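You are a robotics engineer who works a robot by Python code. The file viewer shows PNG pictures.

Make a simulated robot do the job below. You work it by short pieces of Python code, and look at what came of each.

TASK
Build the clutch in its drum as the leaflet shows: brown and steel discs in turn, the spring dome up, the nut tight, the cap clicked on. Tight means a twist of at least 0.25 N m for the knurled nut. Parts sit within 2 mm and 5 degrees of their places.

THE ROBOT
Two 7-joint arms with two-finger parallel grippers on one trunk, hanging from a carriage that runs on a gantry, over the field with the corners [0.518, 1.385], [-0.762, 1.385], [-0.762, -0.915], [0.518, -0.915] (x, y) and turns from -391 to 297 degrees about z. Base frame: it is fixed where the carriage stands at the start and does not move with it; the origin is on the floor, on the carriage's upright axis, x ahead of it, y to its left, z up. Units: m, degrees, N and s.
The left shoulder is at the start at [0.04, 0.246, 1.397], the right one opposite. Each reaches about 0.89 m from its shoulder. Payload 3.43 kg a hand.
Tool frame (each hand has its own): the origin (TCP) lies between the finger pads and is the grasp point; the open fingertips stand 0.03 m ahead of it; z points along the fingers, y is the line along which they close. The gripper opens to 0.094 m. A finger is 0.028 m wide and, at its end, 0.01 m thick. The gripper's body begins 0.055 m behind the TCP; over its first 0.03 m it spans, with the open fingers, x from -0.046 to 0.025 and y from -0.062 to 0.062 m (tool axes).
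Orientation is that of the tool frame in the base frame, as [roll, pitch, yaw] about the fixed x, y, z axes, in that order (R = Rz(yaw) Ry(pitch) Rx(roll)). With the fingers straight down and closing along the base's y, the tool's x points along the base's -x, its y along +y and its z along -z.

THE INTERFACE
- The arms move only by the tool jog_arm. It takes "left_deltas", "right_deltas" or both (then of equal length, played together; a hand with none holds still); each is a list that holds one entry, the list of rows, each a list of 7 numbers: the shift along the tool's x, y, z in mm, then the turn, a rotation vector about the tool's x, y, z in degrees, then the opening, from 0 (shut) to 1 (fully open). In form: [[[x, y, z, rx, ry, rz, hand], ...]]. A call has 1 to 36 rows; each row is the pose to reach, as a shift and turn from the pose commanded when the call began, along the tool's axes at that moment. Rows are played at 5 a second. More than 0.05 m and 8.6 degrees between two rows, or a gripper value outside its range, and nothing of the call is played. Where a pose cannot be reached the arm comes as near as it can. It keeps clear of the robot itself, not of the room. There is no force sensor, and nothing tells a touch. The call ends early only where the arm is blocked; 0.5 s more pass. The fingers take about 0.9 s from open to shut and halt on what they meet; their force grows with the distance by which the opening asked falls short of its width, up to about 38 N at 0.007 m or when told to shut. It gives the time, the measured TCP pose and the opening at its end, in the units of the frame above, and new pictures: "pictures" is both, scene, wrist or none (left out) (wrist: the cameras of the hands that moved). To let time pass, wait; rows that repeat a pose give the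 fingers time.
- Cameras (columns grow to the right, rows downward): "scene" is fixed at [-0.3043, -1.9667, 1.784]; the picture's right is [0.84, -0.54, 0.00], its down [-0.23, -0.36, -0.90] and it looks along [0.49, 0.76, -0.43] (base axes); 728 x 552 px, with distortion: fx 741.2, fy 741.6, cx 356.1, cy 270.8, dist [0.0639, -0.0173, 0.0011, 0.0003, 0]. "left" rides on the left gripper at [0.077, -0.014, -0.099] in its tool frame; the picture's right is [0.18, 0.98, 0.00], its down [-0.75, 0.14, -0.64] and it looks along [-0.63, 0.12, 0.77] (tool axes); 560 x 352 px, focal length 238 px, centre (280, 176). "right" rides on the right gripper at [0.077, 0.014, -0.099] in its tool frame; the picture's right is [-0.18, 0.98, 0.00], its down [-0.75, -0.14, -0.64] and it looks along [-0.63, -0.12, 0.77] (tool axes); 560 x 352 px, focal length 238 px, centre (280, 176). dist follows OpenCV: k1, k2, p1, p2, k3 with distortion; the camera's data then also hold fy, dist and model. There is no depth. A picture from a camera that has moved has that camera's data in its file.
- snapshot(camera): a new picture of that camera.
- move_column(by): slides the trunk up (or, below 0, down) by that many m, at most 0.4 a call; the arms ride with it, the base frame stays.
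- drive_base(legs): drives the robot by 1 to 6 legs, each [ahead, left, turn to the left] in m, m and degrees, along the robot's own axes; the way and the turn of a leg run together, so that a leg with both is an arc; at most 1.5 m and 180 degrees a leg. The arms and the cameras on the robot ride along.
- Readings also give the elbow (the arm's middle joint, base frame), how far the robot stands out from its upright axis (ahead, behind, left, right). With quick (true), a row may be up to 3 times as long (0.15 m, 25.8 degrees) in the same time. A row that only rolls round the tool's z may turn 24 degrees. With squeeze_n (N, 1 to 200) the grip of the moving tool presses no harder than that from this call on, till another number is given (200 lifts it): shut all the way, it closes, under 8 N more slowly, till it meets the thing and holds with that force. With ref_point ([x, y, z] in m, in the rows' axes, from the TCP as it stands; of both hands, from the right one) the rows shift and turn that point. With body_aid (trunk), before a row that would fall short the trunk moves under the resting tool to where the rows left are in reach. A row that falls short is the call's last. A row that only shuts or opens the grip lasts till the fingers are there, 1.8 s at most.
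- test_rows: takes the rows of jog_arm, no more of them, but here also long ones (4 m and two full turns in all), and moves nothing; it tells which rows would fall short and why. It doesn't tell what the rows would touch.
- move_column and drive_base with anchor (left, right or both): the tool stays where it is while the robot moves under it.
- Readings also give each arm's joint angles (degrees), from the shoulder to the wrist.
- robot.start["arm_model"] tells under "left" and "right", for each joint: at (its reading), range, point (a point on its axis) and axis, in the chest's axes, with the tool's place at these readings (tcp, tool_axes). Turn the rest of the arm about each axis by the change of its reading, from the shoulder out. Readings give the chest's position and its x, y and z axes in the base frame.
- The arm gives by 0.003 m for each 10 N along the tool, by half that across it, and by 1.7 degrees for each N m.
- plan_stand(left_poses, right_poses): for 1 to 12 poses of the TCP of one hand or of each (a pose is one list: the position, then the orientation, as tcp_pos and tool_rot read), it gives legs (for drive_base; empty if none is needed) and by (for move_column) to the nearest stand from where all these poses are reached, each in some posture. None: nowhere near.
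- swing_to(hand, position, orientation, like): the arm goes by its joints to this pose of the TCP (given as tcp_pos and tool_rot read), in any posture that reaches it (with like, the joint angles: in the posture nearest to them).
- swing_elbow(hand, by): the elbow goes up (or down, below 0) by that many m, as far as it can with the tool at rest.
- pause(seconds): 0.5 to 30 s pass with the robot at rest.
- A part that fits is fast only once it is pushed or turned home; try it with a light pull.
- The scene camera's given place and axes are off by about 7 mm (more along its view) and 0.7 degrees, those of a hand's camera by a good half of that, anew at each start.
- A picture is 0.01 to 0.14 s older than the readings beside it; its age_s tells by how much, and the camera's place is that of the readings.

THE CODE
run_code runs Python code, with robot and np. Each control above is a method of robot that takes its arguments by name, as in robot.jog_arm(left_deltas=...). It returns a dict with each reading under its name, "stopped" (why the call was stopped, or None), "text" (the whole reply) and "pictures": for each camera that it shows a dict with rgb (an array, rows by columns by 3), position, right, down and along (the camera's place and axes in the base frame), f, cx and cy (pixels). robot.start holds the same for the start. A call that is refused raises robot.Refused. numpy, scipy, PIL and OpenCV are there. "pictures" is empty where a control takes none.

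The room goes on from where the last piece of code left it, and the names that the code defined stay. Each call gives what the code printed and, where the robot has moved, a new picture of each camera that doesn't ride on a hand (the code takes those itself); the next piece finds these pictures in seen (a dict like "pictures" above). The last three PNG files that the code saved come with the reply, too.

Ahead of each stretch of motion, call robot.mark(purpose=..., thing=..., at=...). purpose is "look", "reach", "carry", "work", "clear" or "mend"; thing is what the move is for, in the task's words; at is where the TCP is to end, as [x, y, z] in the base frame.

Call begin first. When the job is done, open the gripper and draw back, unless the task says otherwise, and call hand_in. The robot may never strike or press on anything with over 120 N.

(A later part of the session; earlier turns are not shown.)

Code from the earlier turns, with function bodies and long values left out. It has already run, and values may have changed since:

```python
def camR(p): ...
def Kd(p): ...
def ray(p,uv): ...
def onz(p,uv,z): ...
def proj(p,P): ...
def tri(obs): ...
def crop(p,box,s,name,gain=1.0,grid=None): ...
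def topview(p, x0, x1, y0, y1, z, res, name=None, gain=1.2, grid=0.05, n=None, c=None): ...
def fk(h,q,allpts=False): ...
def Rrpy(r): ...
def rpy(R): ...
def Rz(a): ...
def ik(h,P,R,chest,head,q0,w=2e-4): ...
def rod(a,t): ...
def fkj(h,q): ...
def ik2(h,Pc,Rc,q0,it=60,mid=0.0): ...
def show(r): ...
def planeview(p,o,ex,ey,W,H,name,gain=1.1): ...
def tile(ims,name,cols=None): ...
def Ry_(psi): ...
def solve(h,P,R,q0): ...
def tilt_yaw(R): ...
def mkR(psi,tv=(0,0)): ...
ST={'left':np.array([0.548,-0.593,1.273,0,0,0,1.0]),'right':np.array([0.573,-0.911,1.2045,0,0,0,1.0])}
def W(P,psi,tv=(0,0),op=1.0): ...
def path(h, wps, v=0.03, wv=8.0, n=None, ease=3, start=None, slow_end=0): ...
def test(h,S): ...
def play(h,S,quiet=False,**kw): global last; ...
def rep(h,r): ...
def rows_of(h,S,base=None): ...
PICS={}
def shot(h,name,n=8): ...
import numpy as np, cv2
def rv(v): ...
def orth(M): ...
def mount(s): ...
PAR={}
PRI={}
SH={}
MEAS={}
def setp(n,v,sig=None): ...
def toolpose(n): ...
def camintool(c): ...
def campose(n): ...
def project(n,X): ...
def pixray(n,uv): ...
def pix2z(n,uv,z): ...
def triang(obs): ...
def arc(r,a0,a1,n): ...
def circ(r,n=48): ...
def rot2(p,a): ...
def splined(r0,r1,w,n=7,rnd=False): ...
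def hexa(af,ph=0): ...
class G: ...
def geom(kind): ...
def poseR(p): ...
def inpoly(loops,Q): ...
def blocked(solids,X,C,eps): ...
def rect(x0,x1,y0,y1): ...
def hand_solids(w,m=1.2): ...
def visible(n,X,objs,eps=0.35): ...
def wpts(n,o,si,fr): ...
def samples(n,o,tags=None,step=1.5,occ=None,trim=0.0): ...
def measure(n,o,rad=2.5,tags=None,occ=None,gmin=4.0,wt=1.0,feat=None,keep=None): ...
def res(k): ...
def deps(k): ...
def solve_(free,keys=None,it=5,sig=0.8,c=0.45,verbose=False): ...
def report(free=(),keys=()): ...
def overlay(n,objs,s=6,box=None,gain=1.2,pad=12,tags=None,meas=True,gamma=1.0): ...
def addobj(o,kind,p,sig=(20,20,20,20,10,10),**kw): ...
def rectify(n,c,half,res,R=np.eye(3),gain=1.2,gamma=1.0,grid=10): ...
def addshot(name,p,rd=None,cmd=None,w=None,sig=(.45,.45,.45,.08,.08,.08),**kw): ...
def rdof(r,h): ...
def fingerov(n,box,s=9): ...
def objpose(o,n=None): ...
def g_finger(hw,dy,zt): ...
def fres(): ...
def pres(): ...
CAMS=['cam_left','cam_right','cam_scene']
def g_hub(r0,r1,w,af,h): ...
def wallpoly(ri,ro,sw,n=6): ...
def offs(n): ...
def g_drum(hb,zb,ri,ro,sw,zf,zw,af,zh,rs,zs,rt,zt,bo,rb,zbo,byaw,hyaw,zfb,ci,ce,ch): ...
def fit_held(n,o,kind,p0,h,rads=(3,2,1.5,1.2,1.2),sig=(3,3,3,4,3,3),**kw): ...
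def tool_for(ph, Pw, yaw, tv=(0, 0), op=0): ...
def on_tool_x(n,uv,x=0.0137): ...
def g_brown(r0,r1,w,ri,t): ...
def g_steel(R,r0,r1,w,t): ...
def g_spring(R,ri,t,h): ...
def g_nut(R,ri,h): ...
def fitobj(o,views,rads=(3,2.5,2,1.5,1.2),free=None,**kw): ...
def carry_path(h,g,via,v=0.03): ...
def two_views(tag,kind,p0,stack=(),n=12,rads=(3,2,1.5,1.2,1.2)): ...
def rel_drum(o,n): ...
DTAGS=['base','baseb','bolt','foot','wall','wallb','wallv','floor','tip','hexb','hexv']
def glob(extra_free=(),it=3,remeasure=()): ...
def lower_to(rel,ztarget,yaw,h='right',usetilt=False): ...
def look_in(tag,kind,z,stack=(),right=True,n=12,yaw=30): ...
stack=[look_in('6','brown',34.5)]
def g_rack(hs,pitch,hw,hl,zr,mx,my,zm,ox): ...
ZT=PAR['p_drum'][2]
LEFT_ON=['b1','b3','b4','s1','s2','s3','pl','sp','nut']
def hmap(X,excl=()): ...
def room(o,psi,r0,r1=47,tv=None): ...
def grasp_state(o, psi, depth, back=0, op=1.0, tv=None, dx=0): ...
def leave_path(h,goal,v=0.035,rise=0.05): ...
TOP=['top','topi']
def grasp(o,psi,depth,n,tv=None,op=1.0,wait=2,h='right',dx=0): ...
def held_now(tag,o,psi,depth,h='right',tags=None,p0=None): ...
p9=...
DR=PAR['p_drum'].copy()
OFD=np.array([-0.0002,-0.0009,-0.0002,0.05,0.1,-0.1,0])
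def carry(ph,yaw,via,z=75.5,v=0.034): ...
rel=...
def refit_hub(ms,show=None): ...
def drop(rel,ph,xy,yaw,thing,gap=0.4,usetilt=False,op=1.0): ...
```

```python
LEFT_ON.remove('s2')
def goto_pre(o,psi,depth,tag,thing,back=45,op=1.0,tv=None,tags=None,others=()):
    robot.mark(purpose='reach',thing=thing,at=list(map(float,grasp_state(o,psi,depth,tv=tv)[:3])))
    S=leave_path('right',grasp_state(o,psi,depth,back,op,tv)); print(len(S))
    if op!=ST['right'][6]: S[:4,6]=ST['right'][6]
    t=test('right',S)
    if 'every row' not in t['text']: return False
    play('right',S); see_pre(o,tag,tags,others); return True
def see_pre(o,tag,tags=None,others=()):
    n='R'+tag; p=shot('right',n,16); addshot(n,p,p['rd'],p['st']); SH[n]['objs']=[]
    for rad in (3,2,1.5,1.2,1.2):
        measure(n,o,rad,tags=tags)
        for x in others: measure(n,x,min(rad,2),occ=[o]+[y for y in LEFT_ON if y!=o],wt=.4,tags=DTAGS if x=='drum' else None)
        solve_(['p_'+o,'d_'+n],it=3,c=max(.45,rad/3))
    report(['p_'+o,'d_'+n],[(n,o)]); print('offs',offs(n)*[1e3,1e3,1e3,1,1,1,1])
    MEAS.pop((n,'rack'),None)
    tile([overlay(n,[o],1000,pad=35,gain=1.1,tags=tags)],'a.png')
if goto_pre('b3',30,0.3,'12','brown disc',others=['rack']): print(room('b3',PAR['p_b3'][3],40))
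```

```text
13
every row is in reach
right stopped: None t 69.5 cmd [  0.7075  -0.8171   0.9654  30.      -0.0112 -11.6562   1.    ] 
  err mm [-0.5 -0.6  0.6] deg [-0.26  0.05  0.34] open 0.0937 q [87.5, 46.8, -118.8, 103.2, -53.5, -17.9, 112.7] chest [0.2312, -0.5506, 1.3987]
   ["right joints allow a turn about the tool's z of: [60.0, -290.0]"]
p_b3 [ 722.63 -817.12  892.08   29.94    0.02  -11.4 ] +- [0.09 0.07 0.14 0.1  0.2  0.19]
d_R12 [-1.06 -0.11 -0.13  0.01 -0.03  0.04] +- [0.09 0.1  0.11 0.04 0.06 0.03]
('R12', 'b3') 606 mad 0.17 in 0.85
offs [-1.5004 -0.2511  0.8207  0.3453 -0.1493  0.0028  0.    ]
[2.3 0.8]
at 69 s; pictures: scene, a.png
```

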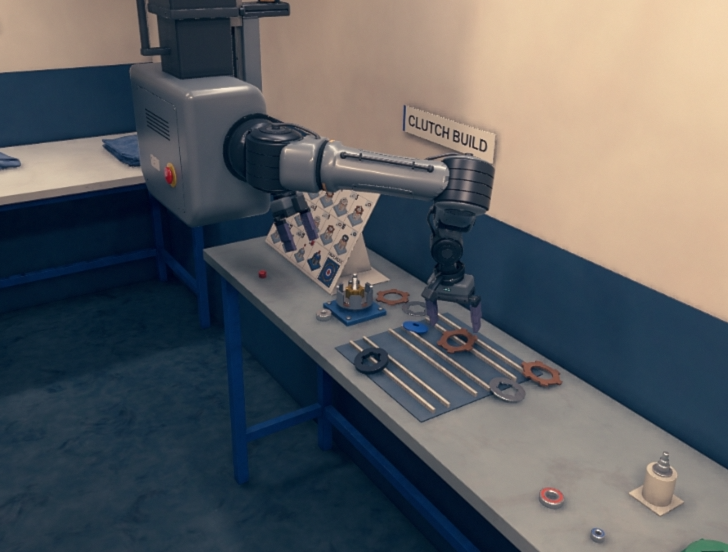

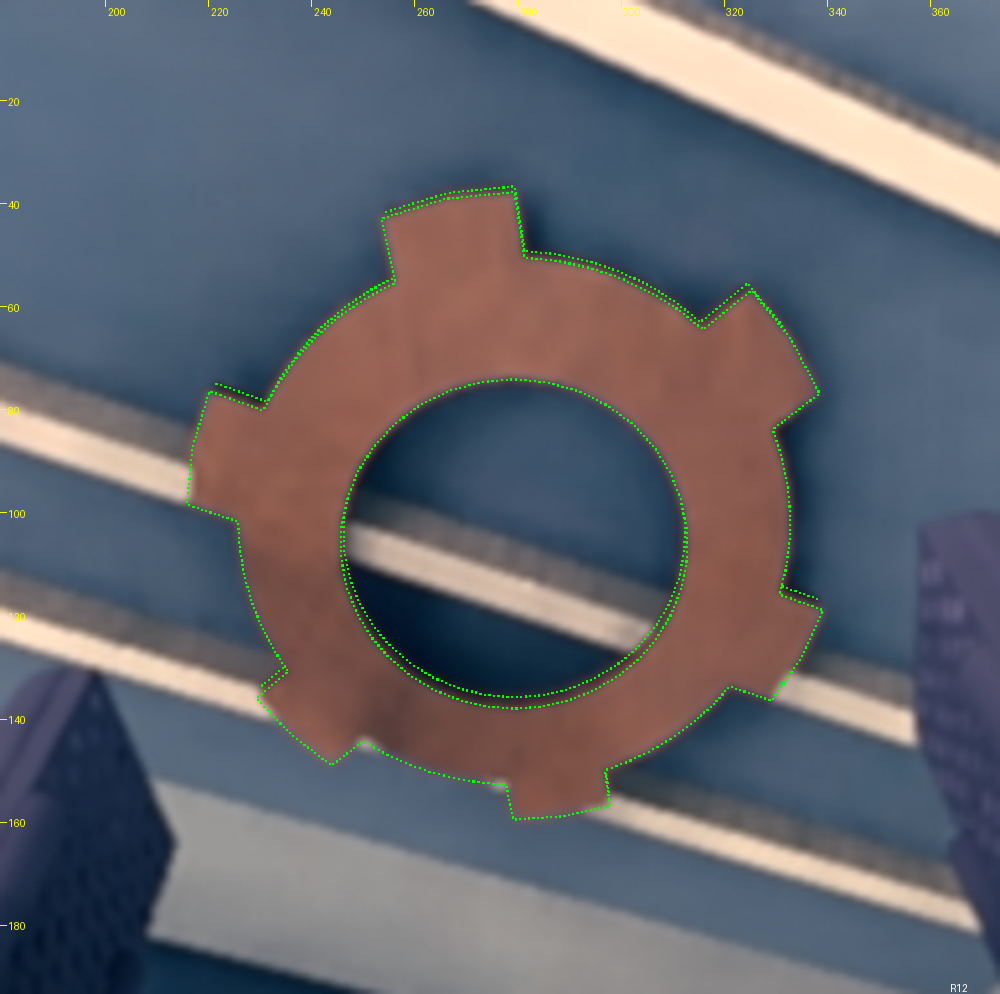

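```python
glob(it=1); report(CAMS+['p_drum','dim_finger','dim_brown','dim_steel','p_b3','d_R12','d_R7','d_R5','d_R10','d_R2'])
ZT=PAR['p_drum'][2]; DR=PAR['p_drum'].copy(); print(offs('R12')*[1e3,1e3,1e3,1,1,1,1])
grasp('b3',PAR['p_b3'][3],0.4,'R12')
p13=held_now('13','b3',PAR['p_b3'][3],0.4)
```

```text
cam_left [ 3.34  3.75  0.98 -0.37 -0.19  0.08] +- [0.2  0.12 0.3  0.03 0.04 0.04]
cam_right [-2.16 -0.05  0.16  0.1   0.02 -0.18] +- [0.19 0.14 0.29 0.04 0.05 0.05]
cam_scene [-0.93 -2.08 -3.68  0.17 -0.03 -0.55] +- [3.07 3.1  2.55 0.09 0.09 0.08]
p_drum [ 607.86 -544.18  880.62    0.04    0.      0.  ] +- [0.14 0.14 0.28 0.05 0.   0.  ]
dim_finger [13.68  0.48 30.04] +- [0.1  0.09 0.23]
dim_brown [40.21 47.46 16.75 25.45  3.54] +- [0.05 0.06 0.07 0.04 0.1 ]
dim_steel [39.29 20.36 24.53  8.77  2.5 ] +- [0.06 0.05 0.06 0.11 0.  ]
p_b3 [ 722.85 -817.05  892.48   29.96    0.03  -11.44] +- [0.27 0.23 0.37 0.12 0.22 0.2 ]
d_R12 [-0.55  0.08  0.1  -0.    0.    0.02] +- [0.25 0.23 0.28 0.08 0.08 0.07]
d_R7 [-0.44  0.11 -0.25  0.    0.02  0.  ] +- [0.3  0.31 0.36 0.08 0.08 0.08]
d_R5 [ 0.15 -0.31 -0.04 -0.   -0.02  0.03] +- [0.15 0.19 0.2  0.06 0.06 0.06]
d_R10 [ 0.05 -0.39 -0.14 -0.01  0.01  0.05] +- [0.14 0.18 0.2  0.06 0.05 0.06]
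d_R2 [ 0.34  0.23  0.06  0.03  0.01 -0.06] +- [0.23 0.25 0.26 0.07 0.07 0.06]
[-0.9903 -0.0588  1.053   0.3225 -0.1687  0.0339  0.    ]
right stopped: None t 72.3 cmd [  0.718   -0.817    0.9204  29.6374   0.1095 -11.4559   0.    ] 
  err mm [ 2.7 -1.5  1.1] deg [-0.23 -0.14  0.32] open 0.0799 q [83.4, 43.1, -120.8, 95.8, -47.7, -17.1, 109.7] chest [0.2314, -0.551, 1.3946]
   ["right joints allow a turn about the tool's z of: [70.0, -290.0]"]
p_h13 [  0.5   -0.03 -29.51   0.08  -0.07  -0.42] +- [0.07 0.04 0.14 0.08 0.17 0.16]
('R13', 'h13') 628 mad 0.13 in 0.93
at 72 s; pictures: scene, a.png
```

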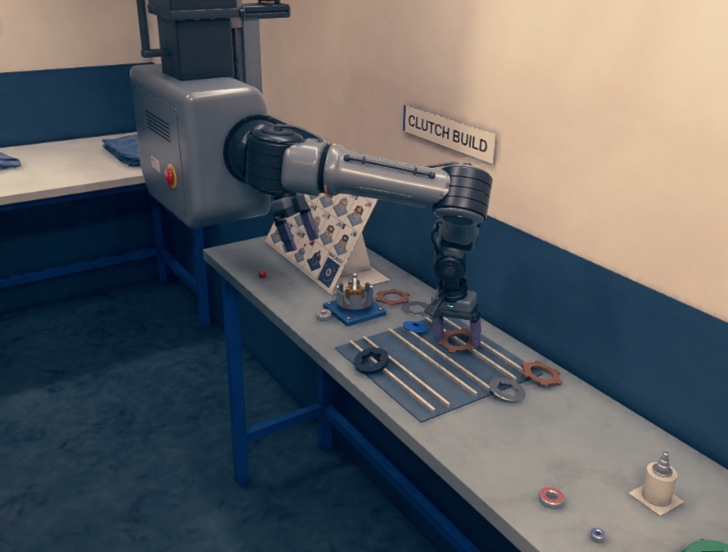

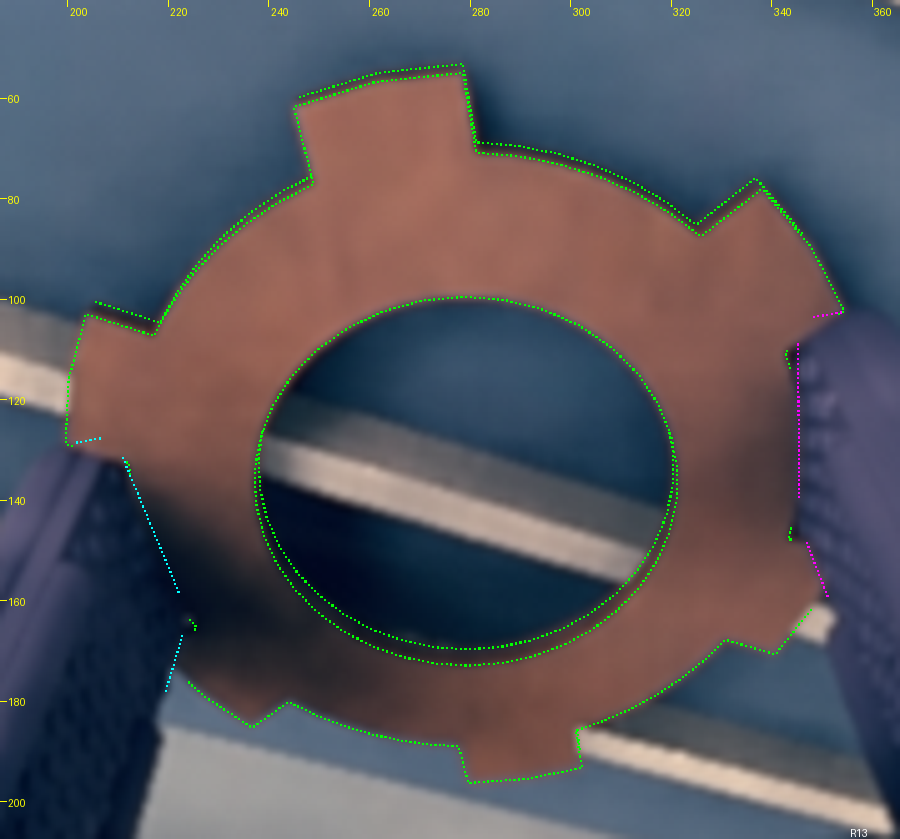

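```python
robot.mark(purpose='carry',thing='brown disc',at=[0.608,-0.5443,0.978])
def carry(ph,yaw,via,z=75.0,v=0.032):
    ph=ph.copy(); ph[4:6]=np.where(np.abs(ph[4:6])<0.7,0,ph[4:6])
    g=tool_for(ph,[DR[0],DR[1],ZT+z],yaw)-OFD
    s=ST['right']; vs=[]
    for P,f in via:
        w=s+(g-s)*f; w[:3]=P; vs.append(w)
    s1=s.copy(); s1[2]+=0.003; s2=s.copy(); s2[2]+=0.010
    keep=ST['right']; ST['right']=s2
    S=carry_path('right',g,vs,v=v); ST['right']=keep; S=np.vstack([s1,s2,S]); print(len(S),g.round(4))
    t=test('right',S)
    if 'every row' in t['text']: play('right',S); return True
    return False
if carry(p13,90,[([0.70,-0.785,0.99],0.2)]):
    rel=two_views('14','brown',p13,stack)
    tile([overlay('R14',['h14','drum'],800,pad=5,gain=1.3,tags=DTAGS+TOP),overlay('L14w',['h14'],800,pad=15,gain=1.3)],'a.png')
```

```text
19 [ 0.608  -0.5438  0.9853 89.8719 -0.1     0.1     0.    ]
every row is in reach
right stopped: None t 76.6 cmd [ 0.608  -0.5438  0.9853 89.8719 -0.1     0.1     0.    ] 
  err mm [-0.2 -0.4 -0.3] deg [-0.   -0.2  -0.17] open 0.0798 q [89.0, 5.4, -115.3, 99.8, -65.1, -5.2, 93.7] chest [0.2323, -0.5513, 1.394]
   ["right joints allow a turn about the tool's z of: [80.0, -280.0]"]
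d_R14 [ 0.23 -0.27 -0.25  0.01 -0.01  0.04] +- [0.06 0.06 0.12 0.05 0.05 0.05]
d_L14w [-0.05  0.06 -0.02 -0.01  0.03  0.01] +- [0.24 0.27 0.26 0.06 0.06 0.06]
p_h14 [  0.51  -0.05 -29.62   0.02  -0.26  -0.54] +- [0.06 0.04 0.11 0.08 0.16 0.15]
('R14', 'h14') 598 mad 0.20 in 0.87
('R14', 'drum') 664 mad 0.22 in 0.80
('R14', 'hubD') 141 mad 0.47 in 0.62
('L14w', 'h14') 193 mad 0.15 in 0.95
('L14w', 'drum') 540 mad 0.16 in 0.91
('L14w', 'hubD') 25 mad 0.24 in 0.80
rel drum [ 0.37  1.14 75.83 89.72  0.58 -0.3 ]
at 77 s; pictures: scene, a.png
```

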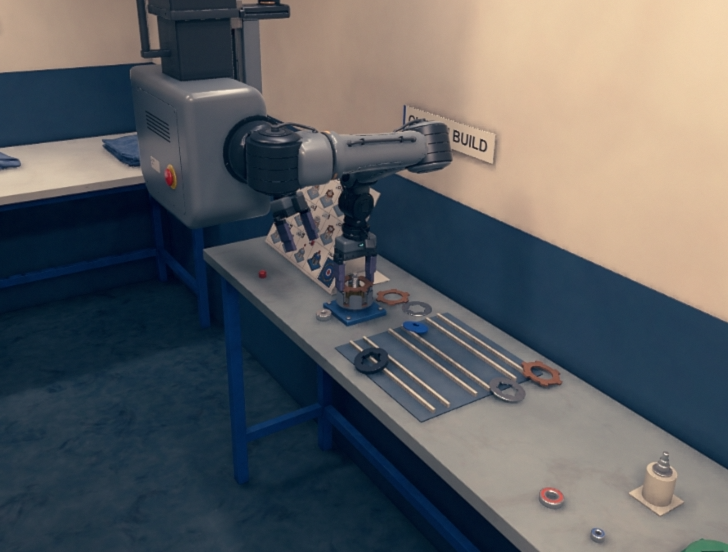

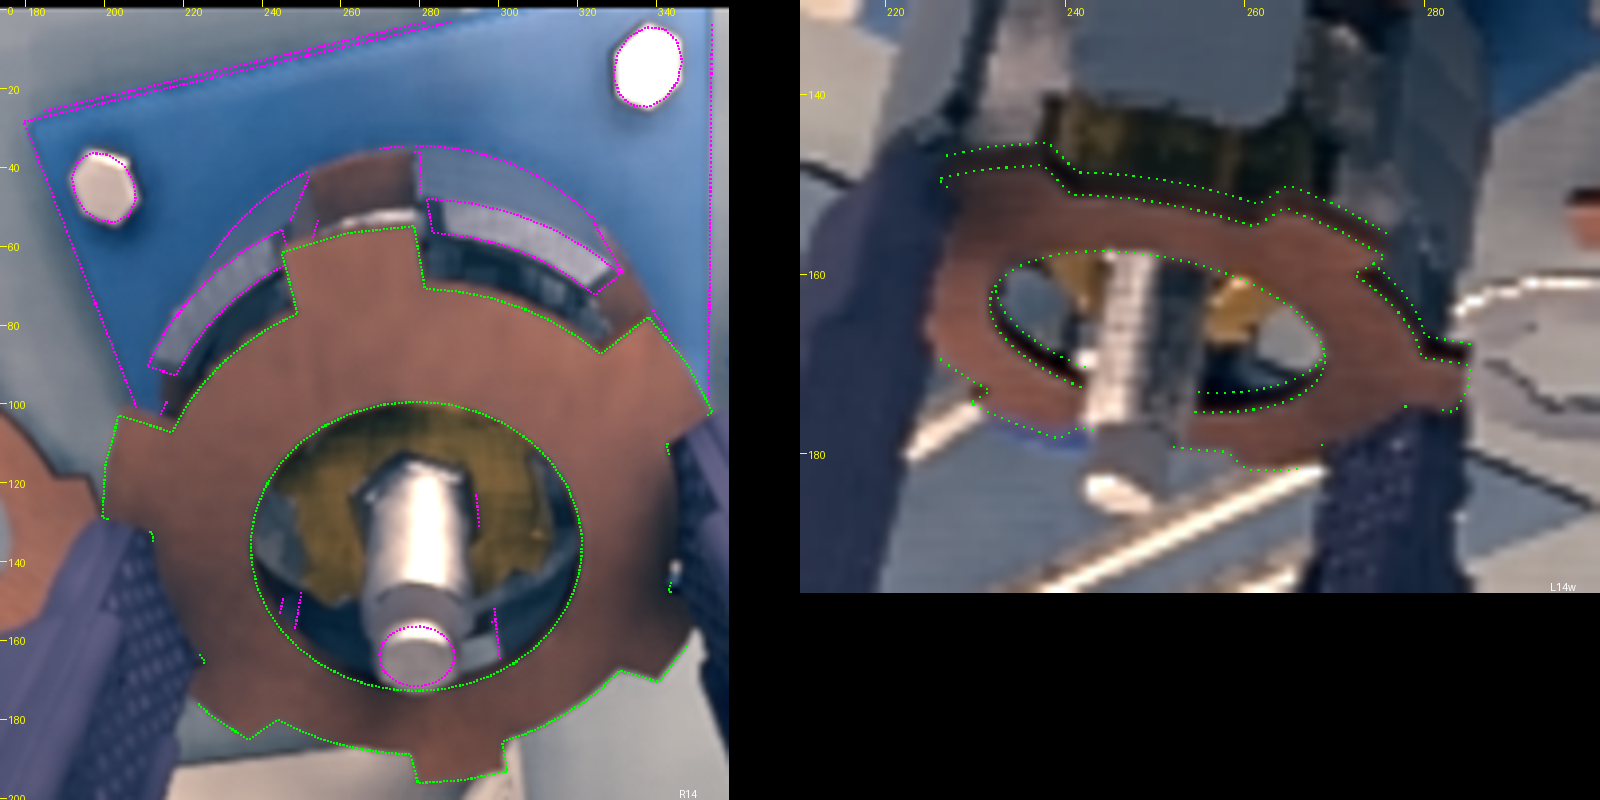

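```python
def drop2(rel,tag,kind,xy,yaw,thing,zin,gap=0.4,tol=0.65,ph=None):
    ph=PAR['p_h'+tag] if ph is None else ph
    r=rel.copy(); r[:2]-=xy; zt=66.5+gap+(30+ph[2]); g=lower_to(r,zt,yaw)
    play('right',path('right',[g],n=4,ease=1.5))
    r2=two_views(tag+'b',kind,ph,stack,rads=(2,1.5,1.2))
    if np.hypot(*(r2[:2]-xy))<tol and abs(r2[2]-zt)<1.2:
        robot.mark(purpose='clear',thing=thing,at=[0.608,-0.5443,1.03])
        o=ST['right'].copy(); o[6]=1; play('right',np.vstack([o,o]))
        stack.append(look_in(tag+'c',kind,zin,stack)); return None
    return r2
r2=drop2(rel,'14','brown',[0,0],30,'brown disc',40.6)
```

```text
right stopped: None t 77.8 cmd [ 0.6077 -0.5449  0.9768 90.1492 -0.1     0.1     0.    ] 
  err mm [0.5 0.  1.5] deg [ 0.   -0.2   0.15] open 0.0798 q [88.8, 5.0, -116.8, 99.3, -63.5, -5.4, 93.0] chest [0.2316, -0.5508, 1.3954]
   ["right joints allow a turn about the tool's z of: [80.0, -280.0]"]
d_R14b [-0.03 -0.26  0.17  0.01  0.    0.02] +- [0.05 0.05 0.09 0.05 0.05 0.05]
d_L14bw [ 0.04  0.11 -0.08 -0.    0.02  0.01] +- [0.24 0.26 0.26 0.06 0.06 0.06]
p_h14b [  0.46  -0.04 -29.5    0.05  -0.15  -0.54] +- [0.06 0.04 0.11 0.08 0.16 0.14]
('R14b', 'h14b') 580 mad 0.17 in 0.88
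('R14b', 'drum') 730 mad 0.22 in 0.81
('R14b', 'hubD') 187 mad 0.33 in 0.79
('L14bw', 'h14b') 188 mad 0.17 in 0.91
('L14bw', 'drum') 510 mad 0.17 in 0.92
('L14bw', 'hubD') 58 mad 0.23 in 0.88
rel drum [ 0.05 -0.42 68.03 90.34  0.56 -0.19]
right stopped: None t 78.8 cmd [ 0.6077 -0.5449  0.9768 90.1492 -0.1     0.1     1.    ] 
  err mm [0.4 0.  0.4] deg [ 0.   -0.3   0.15] open 0.0936 q [88.8, 5.1, -116.8, 99.7, -63.5, -5.6, 93.2] chest [0.2312, -0.5508, 1.3953]
   ["right joints allow a turn about the tool's z of: [80.0, -280.0]"]
p_in14c [ 0.35  0.14 41.58 29.93  0.26  0.19] +- [0.08 0.11 0.22 0.17 0.32 0.3 ]
('L14cw', 'in14c') 57 mad 0.29 in 0.84
('R14c', 'in14c') 264 mad 0.24 in 0.83
at 79 s; pictures: scene, a.png
```

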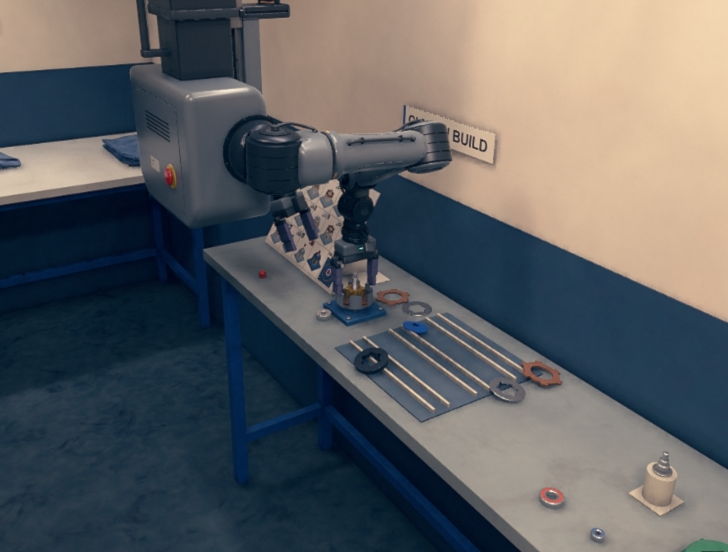

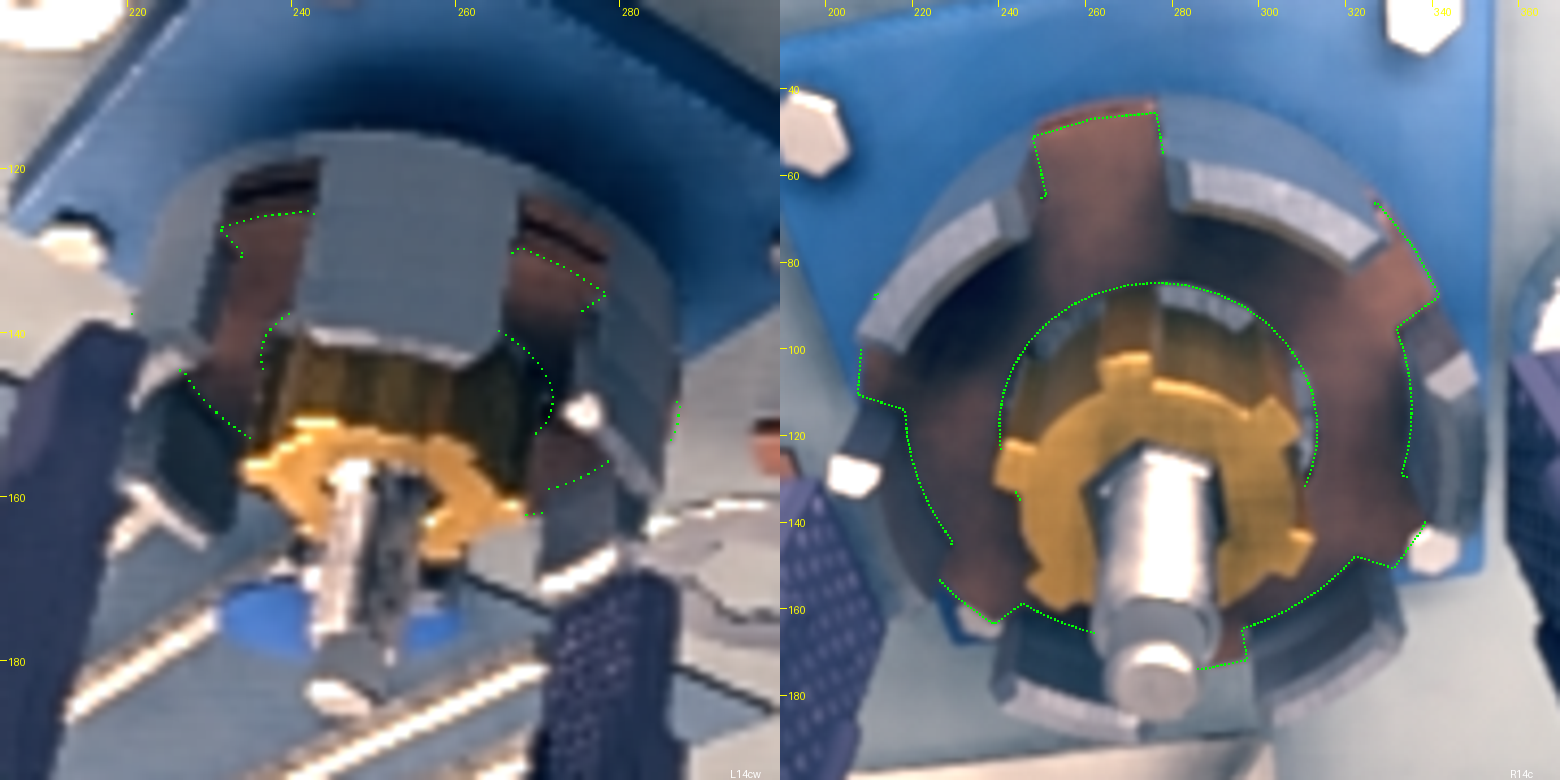

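```python
LEFT_ON.remove('b3')
print(PAR['p_s3'],ZT)
for ps in range(-45,15,5): print(ps,room('s3',ps,39.5,43.5),room('s3',ps,39.5,47))
p=PAR['p_s3']; X=np.c_[circ(39.4),np.zeros(48)]@poseR(p).T+p[:3]; print('lowest',X[:,2].min()-ZT)
```

```text
[  689.5073 -1022.4223   885.406     26.3836     6.9051     6.1383] 880.6233757003333
-45 [-9.6  2. ] [-9.6  2. ]
-40 [-9.   1.3] [-9.   1.2]
-35 [-8.2  0.6] [-8.2  0.5]
-30 [-7.3 -0. ] [-7.3 -0.2]
-25 [ 3.7 -0.7] [ 3.7 -0.9]
-20 [ 4.3 -1.2] [ 4.3 -1.5]
-15 [ 4.9 -1.8] [ 4.9 -2.1]
-10 [ 5.5 -2.3] [ 5.5 -2.6]
-5 [ 6.  -2.7] [ 6.  -3.1]
0 [ 6.5 -3.1] [ 6.5 -3.5]
5 [ 7.  -3.4] [ 7.  -3.8]
10 [ 7.5 -3.6] [ 7.5 -4.1]
lowest -1.543119847652747
at 79 s; pictures: none, as the robot has not moved
```

```python
PAR['p_s3'][2]+=1.0
if goto_pre('s3',-22,0,'15','steel disc',back=42,tags=TOP,others=['rack']):
    p=PAR['p_s3']; X=np.c_[circ(39.4),np.zeros(48)]@poseR(p).T+p[:3]; print('lowest',X[:,2].min()-ZT)
    n=poseR(p)[:,2]; q=np.array([659.7,-1004.3]); print('over rail end',p[2]-((q-p[:2])@n[:2])/n[2]-ZT-12.5)
    for ps in (-26,-24,-22,-20): print(ps,room('s3',ps,39.5,47))
```

```text
19
every row is in reach
right stopped: None t 82.9 cmd [  0.6972  -1.0311   0.9575 -22.       6.9051   6.1383   1.    ] 
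  err mm [1.8 0.6 1.5] deg [0.15 0.19 0.19] open 0.0937 q [84.4, 57.2, -116.7, 71.5, -63.3, 15.0, 127.8] chest [0.2306, -0.5517, 1.3981]
   ["right joints allow a turn about the tool's z of: [50.0, -310.0]"]
p_s3 [  689.48 -1022.59   886.13    27.61     8.28     6.72] +- [0.12 0.12 0.28 0.27 0.33 0.33]
d_R15 [-1.01 -0.07 -0.41  0.01 -0.01  0.01] +- [0.12 0.14 0.22 0.07 0.07 0.05]
('R15', 's3') 370 mad 0.15 in 0.94
offs [-0.281   1.1072  0.9189  0.2214  0.0184  0.1605  0.    ]
lowest -1.7703366556552282
over rail end -0.7848420360755881
-26 [-4.9 -1.3]
-24 [ 5.  -1.5]
-22 [ 5.3 -1.8]
-20 [ 5.5 -2.1]
at 83 s; pictures: scene, a.png
```

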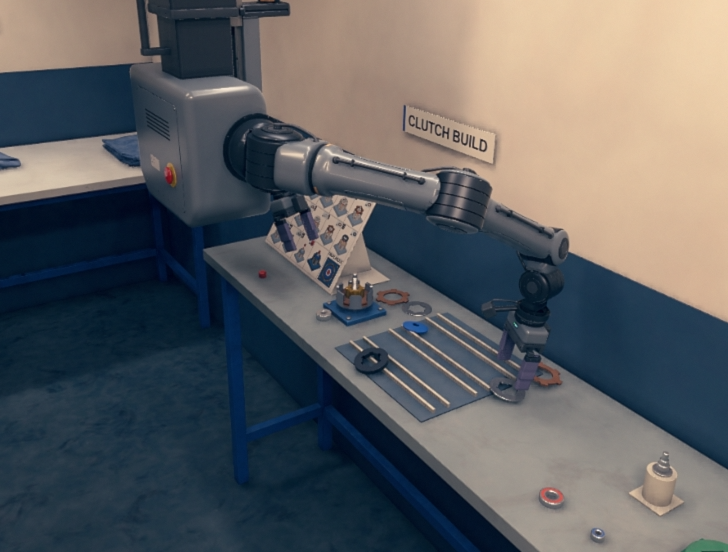

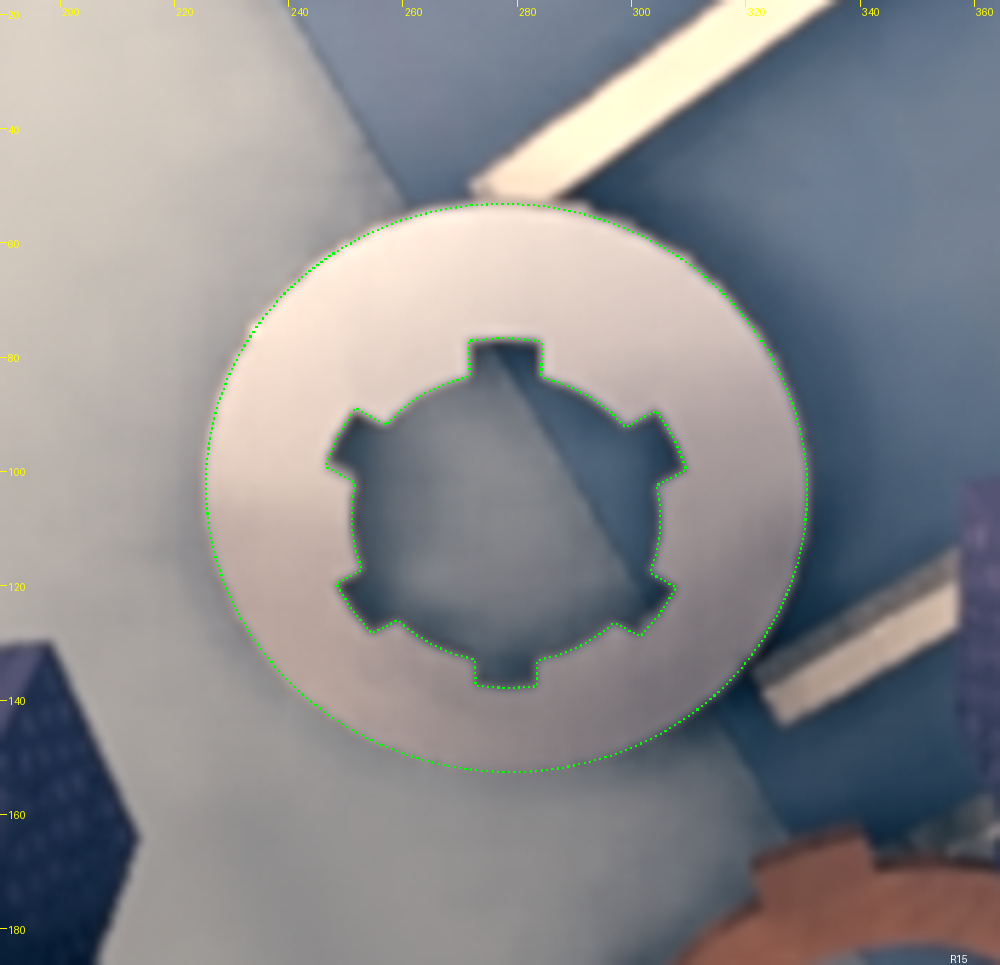

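```python
grasp('s3',-23,0.0,'R15',tv=(7.7,6.3))
p16=held_now('16','s3',-23,0.3,tags=TOP)
```

```text
right stopped: None t 85.7 cmd [  0.693   -1.0277   0.9148 -23.2214   7.6908   6.2198   0.    ] 
  err mm [-0.   1.9  0.5] deg [-0.06 -0.02  0.07] open 0.0774 q [78.1, 54.8, -115.7, 67.1, -58.5, 15.6, 128.4] chest [0.2306, -0.5517, 1.3981]
   ["right joints allow a turn about the tool's z of: [50.0, -310.0]"]
p_h16 [ -0.86  -0.05 -29.01  51.04   0.21   1.15] +- [0.11 0.05 0.21 0.21 0.27 0.3 ]
('R16', 'h16') 360 mad 0.16 in 0.94
at 86 s; pictures: scene, a.png
```

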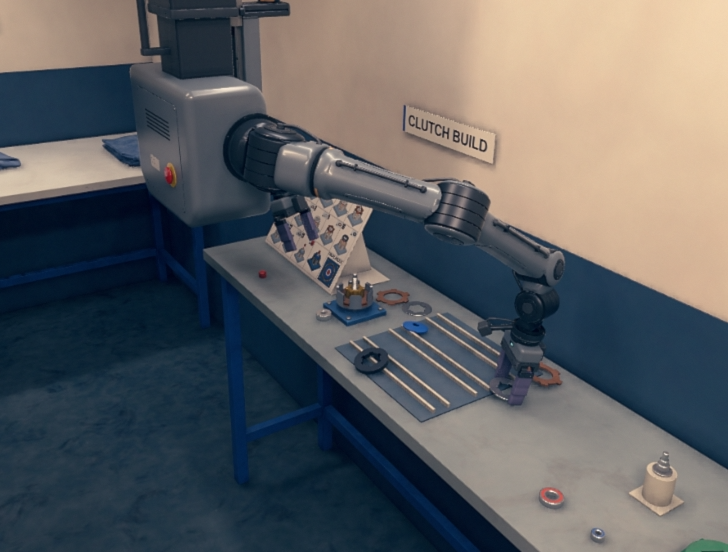

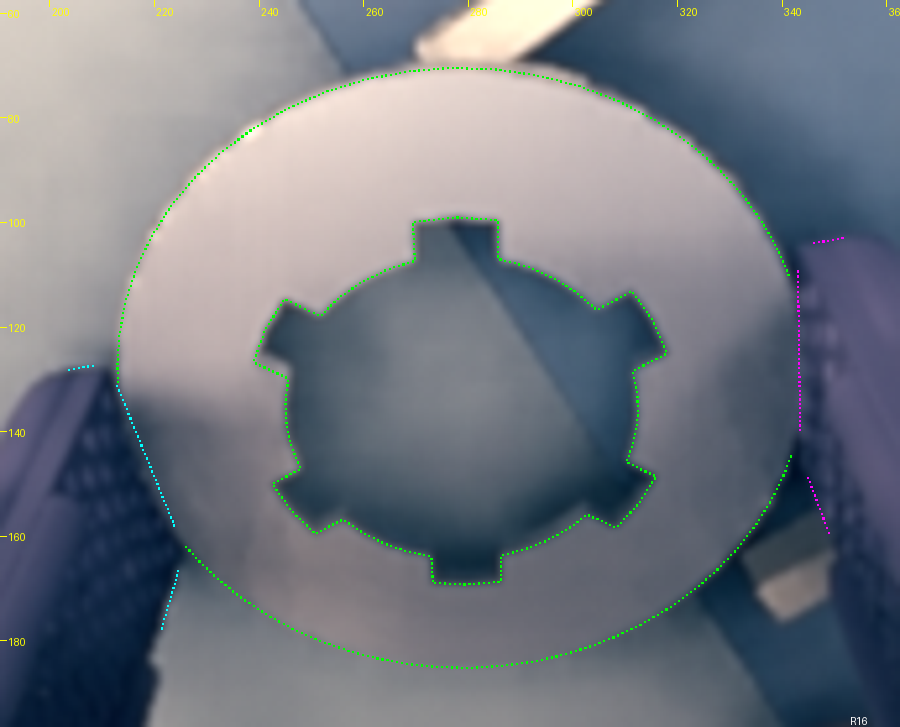

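```python
robot.mark(purpose='carry',thing='steel disc',at=[0.608,-0.5443,0.978])
OFD=np.array([0.0,-0.0005,0.0003,0.0,0.1,-0.15,0])
ph=p16.copy(); ph[4:6]=[0,0.71]
if carry(ph,150.3,[([0.685,-0.985,0.99],0.1),([0.645,-0.78,1.028],0.65)],v=0.034):
    rel=two_views('17','steel',p16,stack)
    tile([overlay('R17',['h17','hubD'],800,pad=22,gain=1.3),overlay('L17w',['h17','hubD'],800,pad=15,gain=1.3)],'a.png')
```

```text
26 [ 0.6077 -0.5432  0.9843 99.258   0.6008  0.2642  0.    ]
every row is in reach
right stopped: None t 91.3 cmd [ 0.6077 -0.5432  0.9843 99.258   0.6008  0.2642  0.    ] 
  err mm [-0.7 -0.1  0.4] deg [ 0.14  0.16 -0.06] open 0.0774 q [89.2, 5.9, -115.3, 100.2, -64.4, -4.8, 84.0] chest [0.2306, -0.5505, 1.3919]
   ["right joints allow a turn about the tool's z of: [90.0, -270.0]"]
d_R17 [ 0.14 -0.11 -0.36 -0.06 -0.01  0.03] +- [0.06 0.06 0.11 0.05 0.05 0.05]
d_L17w [ 0.16  0.49 -0.28  0.05 -0.01  0.02] +- [0.25 0.27 0.26 0.06 0.06 0.06]
p_h17 [ -0.99   0.05 -28.93  51.07   0.26   1.39] +- [0.07 0.04 0.13 0.19 0.2  0.18]
('R17', 'h17') 524 mad 0.31 in 0.70
('R17', 'drum') 768 mad 0.21 in 0.75
('R17', 'hubD') 117 mad 0.37 in 0.75
('L17w', 'h17') 189 mad 0.15 in 0.89
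('L17w', 'drum') 529 mad 0.16 in 0.91
('L17w', 'hubD') 24 mad 0.30 in 0.83
rel drum [ -0.32   0.49  75.24 150.31  -0.79   0.46]
at 91 s; pictures: scene, a.png
```

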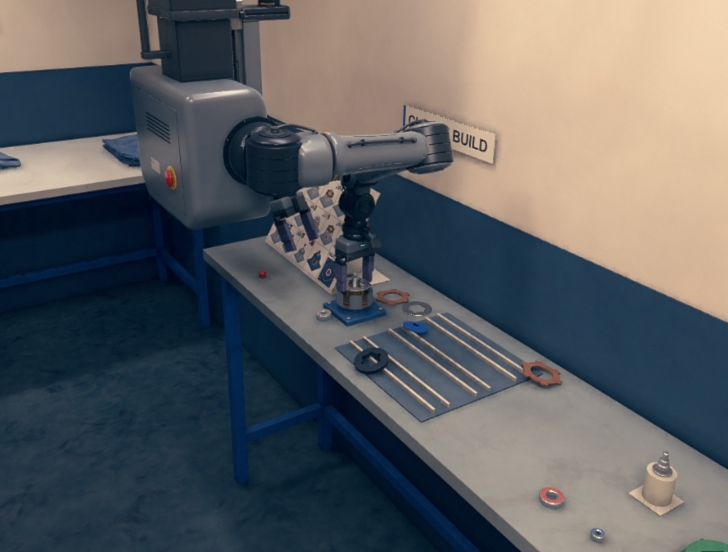

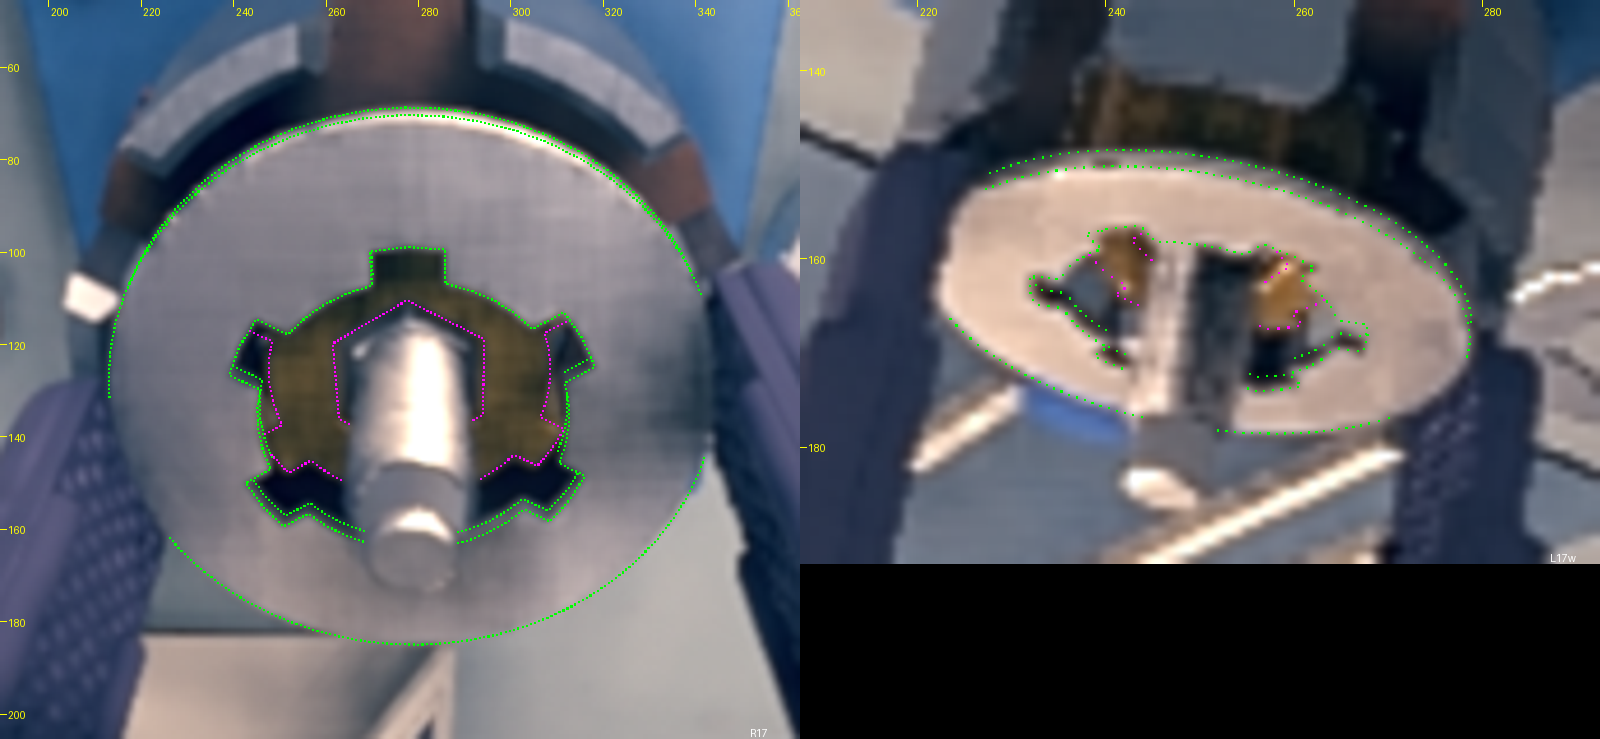

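```python
refit_hub(['R14c','L14cw'])
hx=PAR['p_hubD']
r2=drop2(rel,'17','steel',hx[:2]*0.7,hx[3],'steel disc',45.5)
```

```text
p_hubD [ 0.22 -0.37 34.78 30.25  0.16 -0.1 ] +- [0.16 0.19 0.14 0.27 0.26 0.26]
('R14c', 'hubD') 187 mad 0.28 in 0.78
('L14cw', 'hubD') 79 mad 0.27 in 0.91
right stopped: None t 92.4 cmd [ 0.6082 -0.5439  0.9771 99.1898  0.6008  0.2642  0.    ] 
  err mm [ 0.2 -1.7  2.2] deg [ 0.09 -0.15 -0.19] open 0.0774 q [88.5, 5.9, -115.8, 99.6, -63.9, -5.5, 83.5] chest [0.2307, -0.5505, 1.3919]
   ["right joints allow a turn about the tool's z of: [90.0, -270.0]"]
d_R17b [ 0.36 -0.1  -0.12 -0.07  0.04  0.07] +- [0.05 0.05 0.09 0.04 0.05 0.05]
d_L17bw [ 0.17  0.36 -0.3   0.07 -0.    0.02] +- [0.25 0.27 0.26 0.06 0.06 0.06]
p_h17b [ -0.91   0.06 -29.06  50.91  -0.06   1.42] +- [0.06 0.04 0.12 0.21 0.2  0.17]
('R17b', 'h17b') 527 mad 0.30 in 0.75
('R17b', 'drum') 923 mad 0.27 in 0.70
('R17b', 'hubD') 134 mad 0.46 in 0.63
('L17bw', 'h17b') 179 mad 0.21 in 0.82
('L17bw', 'drum') 517 mad 0.15 in 0.92
('L17bw', 'hubD') 38 mad 0.24 in 0.84
rel drum [  1.29  -0.87  68.68 149.95  -0.71  -0.12]
at 92 s; pictures: scene
```

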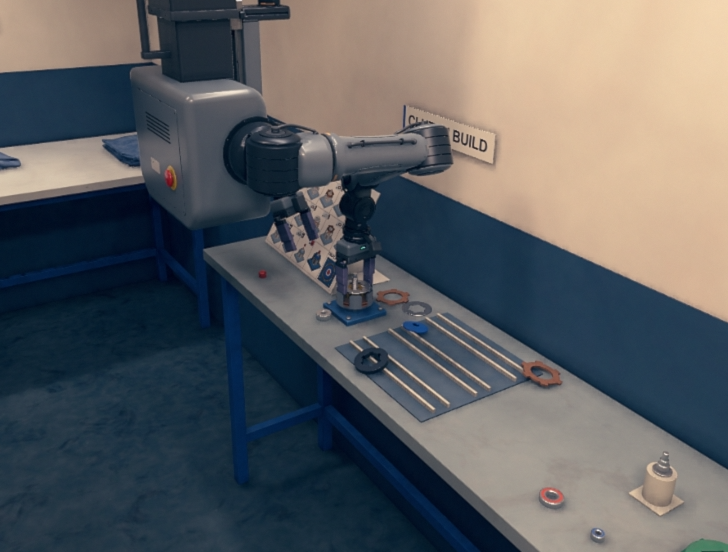

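```python
def nudge(r2,tag,kind,xy,yaw,thing,zin,dz=0.0,gain=0.85,tol=0.65,ph=None):
    r=r2.copy(); r[:2]=(r[:2]-xy)*gain; g=lower_to(r,r[2]+dz,yaw)
    play('right',np.vstack([g]))
    r3=two_views(tag,kind,ph,stack,rads=(2,1.5,1.2))
    if np.hypot(*(r3[:2]-xy))<tol:
        robot.mark(purpose='clear',thing=thing,at=[0.608,-0.5443,1.03])
        o=ST['right'].copy(); o[6]=1; play('right',np.vstack([o,o]))
        stack.append(look_in(tag+'c',kind,zin,stack)); return None
    tile([overlay('R'+tag,['h'+tag,'hubD'],800,pad=22,gain=1.3),overlay('L'+tag+'w',['h'+tag,'hubD'],800,pad=15,gain=1.3)],'a.png')
    return r3
r3=nudge(r2,'18','steel',hx[:2]*0.7,hx[3],'steel disc',45.5,dz=0.4,ph=PAR['p_h17b'])
```

```text
right stopped: None t 93.2 cmd [ 0.6072 -0.5434  0.9775 99.4799  0.6008  0.2642  0.    ] 
  err mm [0.9 0.2 0.1] deg [ 0.11 -0.25  0.12] open 0.0774 q [88.5, 5.6, -115.8, 99.7, -64.0, -5.7, 83.5] chest [0.2306, -0.5506, 1.3919]
   ["right joints allow a turn about the tool's z of: [90.0, -270.0]"]
d_R18 [-0.01 -0.41  0.06 -0.02  0.05  0.05] +- [0.05 0.05 0.09 0.04 0.05 0.05]
d_L18w [ 0.2   0.38 -0.27  0.06 -0.01  0.02] +- [0.25 0.27 0.26 0.06 0.06 0.06]
p_h18 [ -1.05   0.02 -28.94  50.99   0.2    1.5 ] +- [0.06 0.04 0.12 0.19 0.2  0.17]
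('R18', 'h18') 534 mad 0.32 in 0.75
('R18', 'drum') 958 mad 0.27 in 0.69
('R18', 'hubD') 138 mad 0.44 in 0.72
('L18w', 'h18') 183 mad 0.20 in 0.84
('L18w', 'drum') 516 mad 0.15 in 0.91
('L18w', 'hubD') 43 mad 0.25 in 0.93
rel drum [ -0.2   -0.31  68.58 150.6   -0.88  -0.01]
right stopped: None t 94.1 cmd [ 0.6072 -0.5434  0.9775 99.4799  0.6008  0.2642  1.    ] 
  err mm [ 1.2  0.2 -0.1] deg [0.06 0.05 0.12] open 0.0936 q [88.5, 5.6, -115.8, 99.5, -64.0, -5.4, 83.3] chest [0.2307, -0.5505, 1.3919]
   ["right joints allow a turn about the tool's z of: [90.0, -270.0]"]
p_in18c [ 0.49 -0.72 45.63 30.3   0.31  0.03] +- [0.07 0.1  0.19 0.32 0.29 0.29]
('L18cw', 'in18c') 46 mad 0.17 in 0.96
('R18c', 'in18c') 244 mad 0.15 in 0.91
at 94 s; pictures: scene, a.png
```

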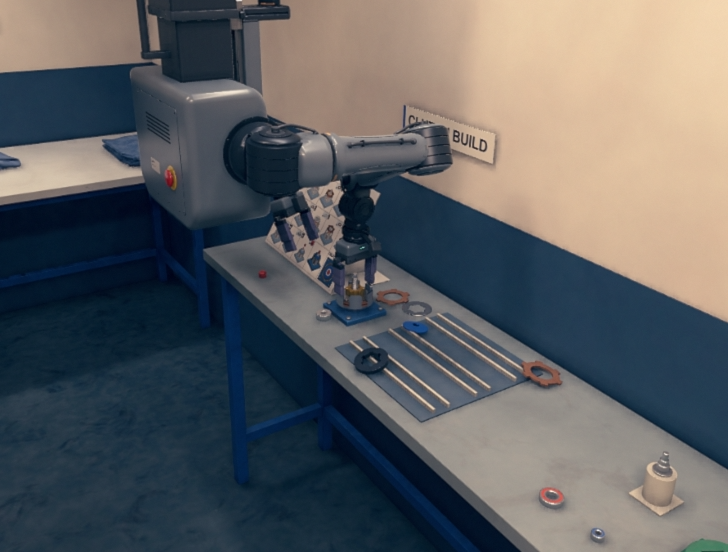

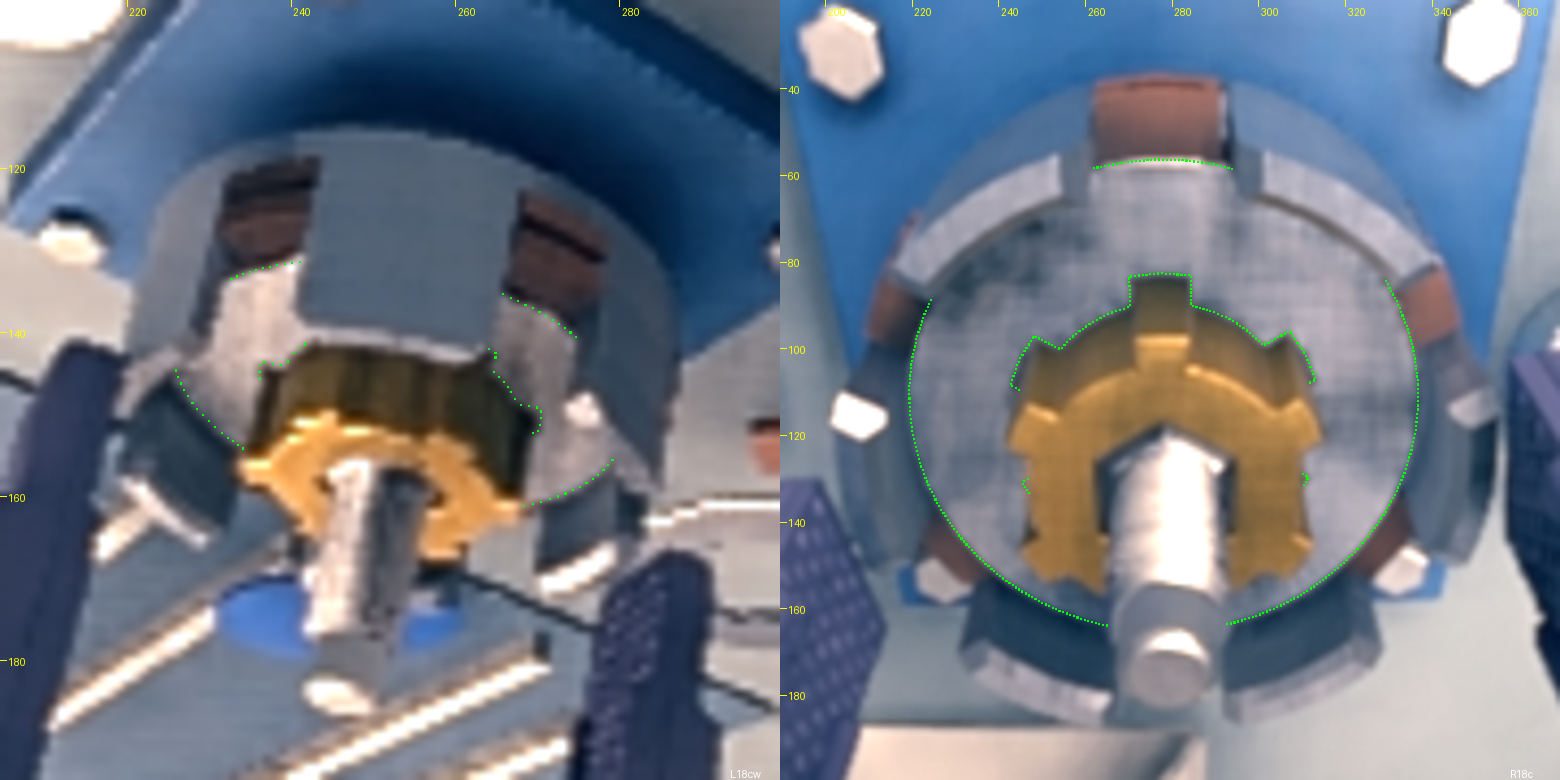

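```python
LEFT_ON.remove('s3')
psi=PAR['p_b1'][3]+60; goal=grasp_state('b1',psi,0,42); s=ST['right']
robot.mark(purpose='reach',thing='brown disc',at=list(map(float,grasp_state('b1',psi,0)[:3])))
S=path('right',[W([0.609,-0.5435,1.005],100),W([0.635,-0.542,1.032],102),W([0.688,-0.538,1.03],106),W([0.729,-0.5345,0.99],110),goal],v=0.026,slow_end=1); S[:,6]=1
print(S[:,:4].round(3)); t=test('right',S)
if 'every row' in t['text']:
    play('right',S); see_pre('b1','19',others=['drum']); crop(PICS['R19'],(0,0,560,260),2.8,'b.png',1.2,20)
```

```text
[[  0.607  -0.543   0.985  99.541]
 [  0.608  -0.543   1.     99.855]
 [  0.617  -0.543   1.021 100.744]
 [  0.637  -0.542   1.032 102.168]
 [  0.661  -0.54    1.031 103.882]
 [  0.684  -0.538   1.03  105.672]
 [  0.705  -0.537   1.022 107.575]
 [  0.721  -0.535   1.005 109.125]
 [  0.731  -0.534   0.984 110.25 ]
 [  0.735  -0.534   0.968 110.786]
 [  0.736  -0.534   0.958 111.003]
 [  0.736  -0.533   0.953 111.066]]
every row is in reach
right stopped: None t 96.8 cmd [  0.7358  -0.5334   0.9527 111.0659   0.       0.       1.    ] 
  err mm [-0.2 -0.5  1.4] deg [-0.41 -0.05  0.13] open 0.0936 q [86.6, -3.5, -121.0, 66.9, -60.4, 8.3, 52.4] chest [0.2306, -0.5505, 1.3917]
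   ["right joints allow a turn about the tool's z of: [140.0, -240.0]"]
p_b1 [ 735.92 -533.32  880.62   50.86    0.      0.  ] +- [0.08 0.07 0.07 0.09 0.   0.  ]
d_R19 [-0.41 -0.6   0.47  0.02  0.04 -0.06] +- [0.13 0.11 0.13 0.06 0.07 0.05]
('R19', 'b1') 635 mad 0.32 in 0.79
offs [-0.1732 -0.5765  1.6524 -0.0003 -0.3701 -0.0084  0.    ]
at 97 s; pictures: scene, a.png, b.png
```

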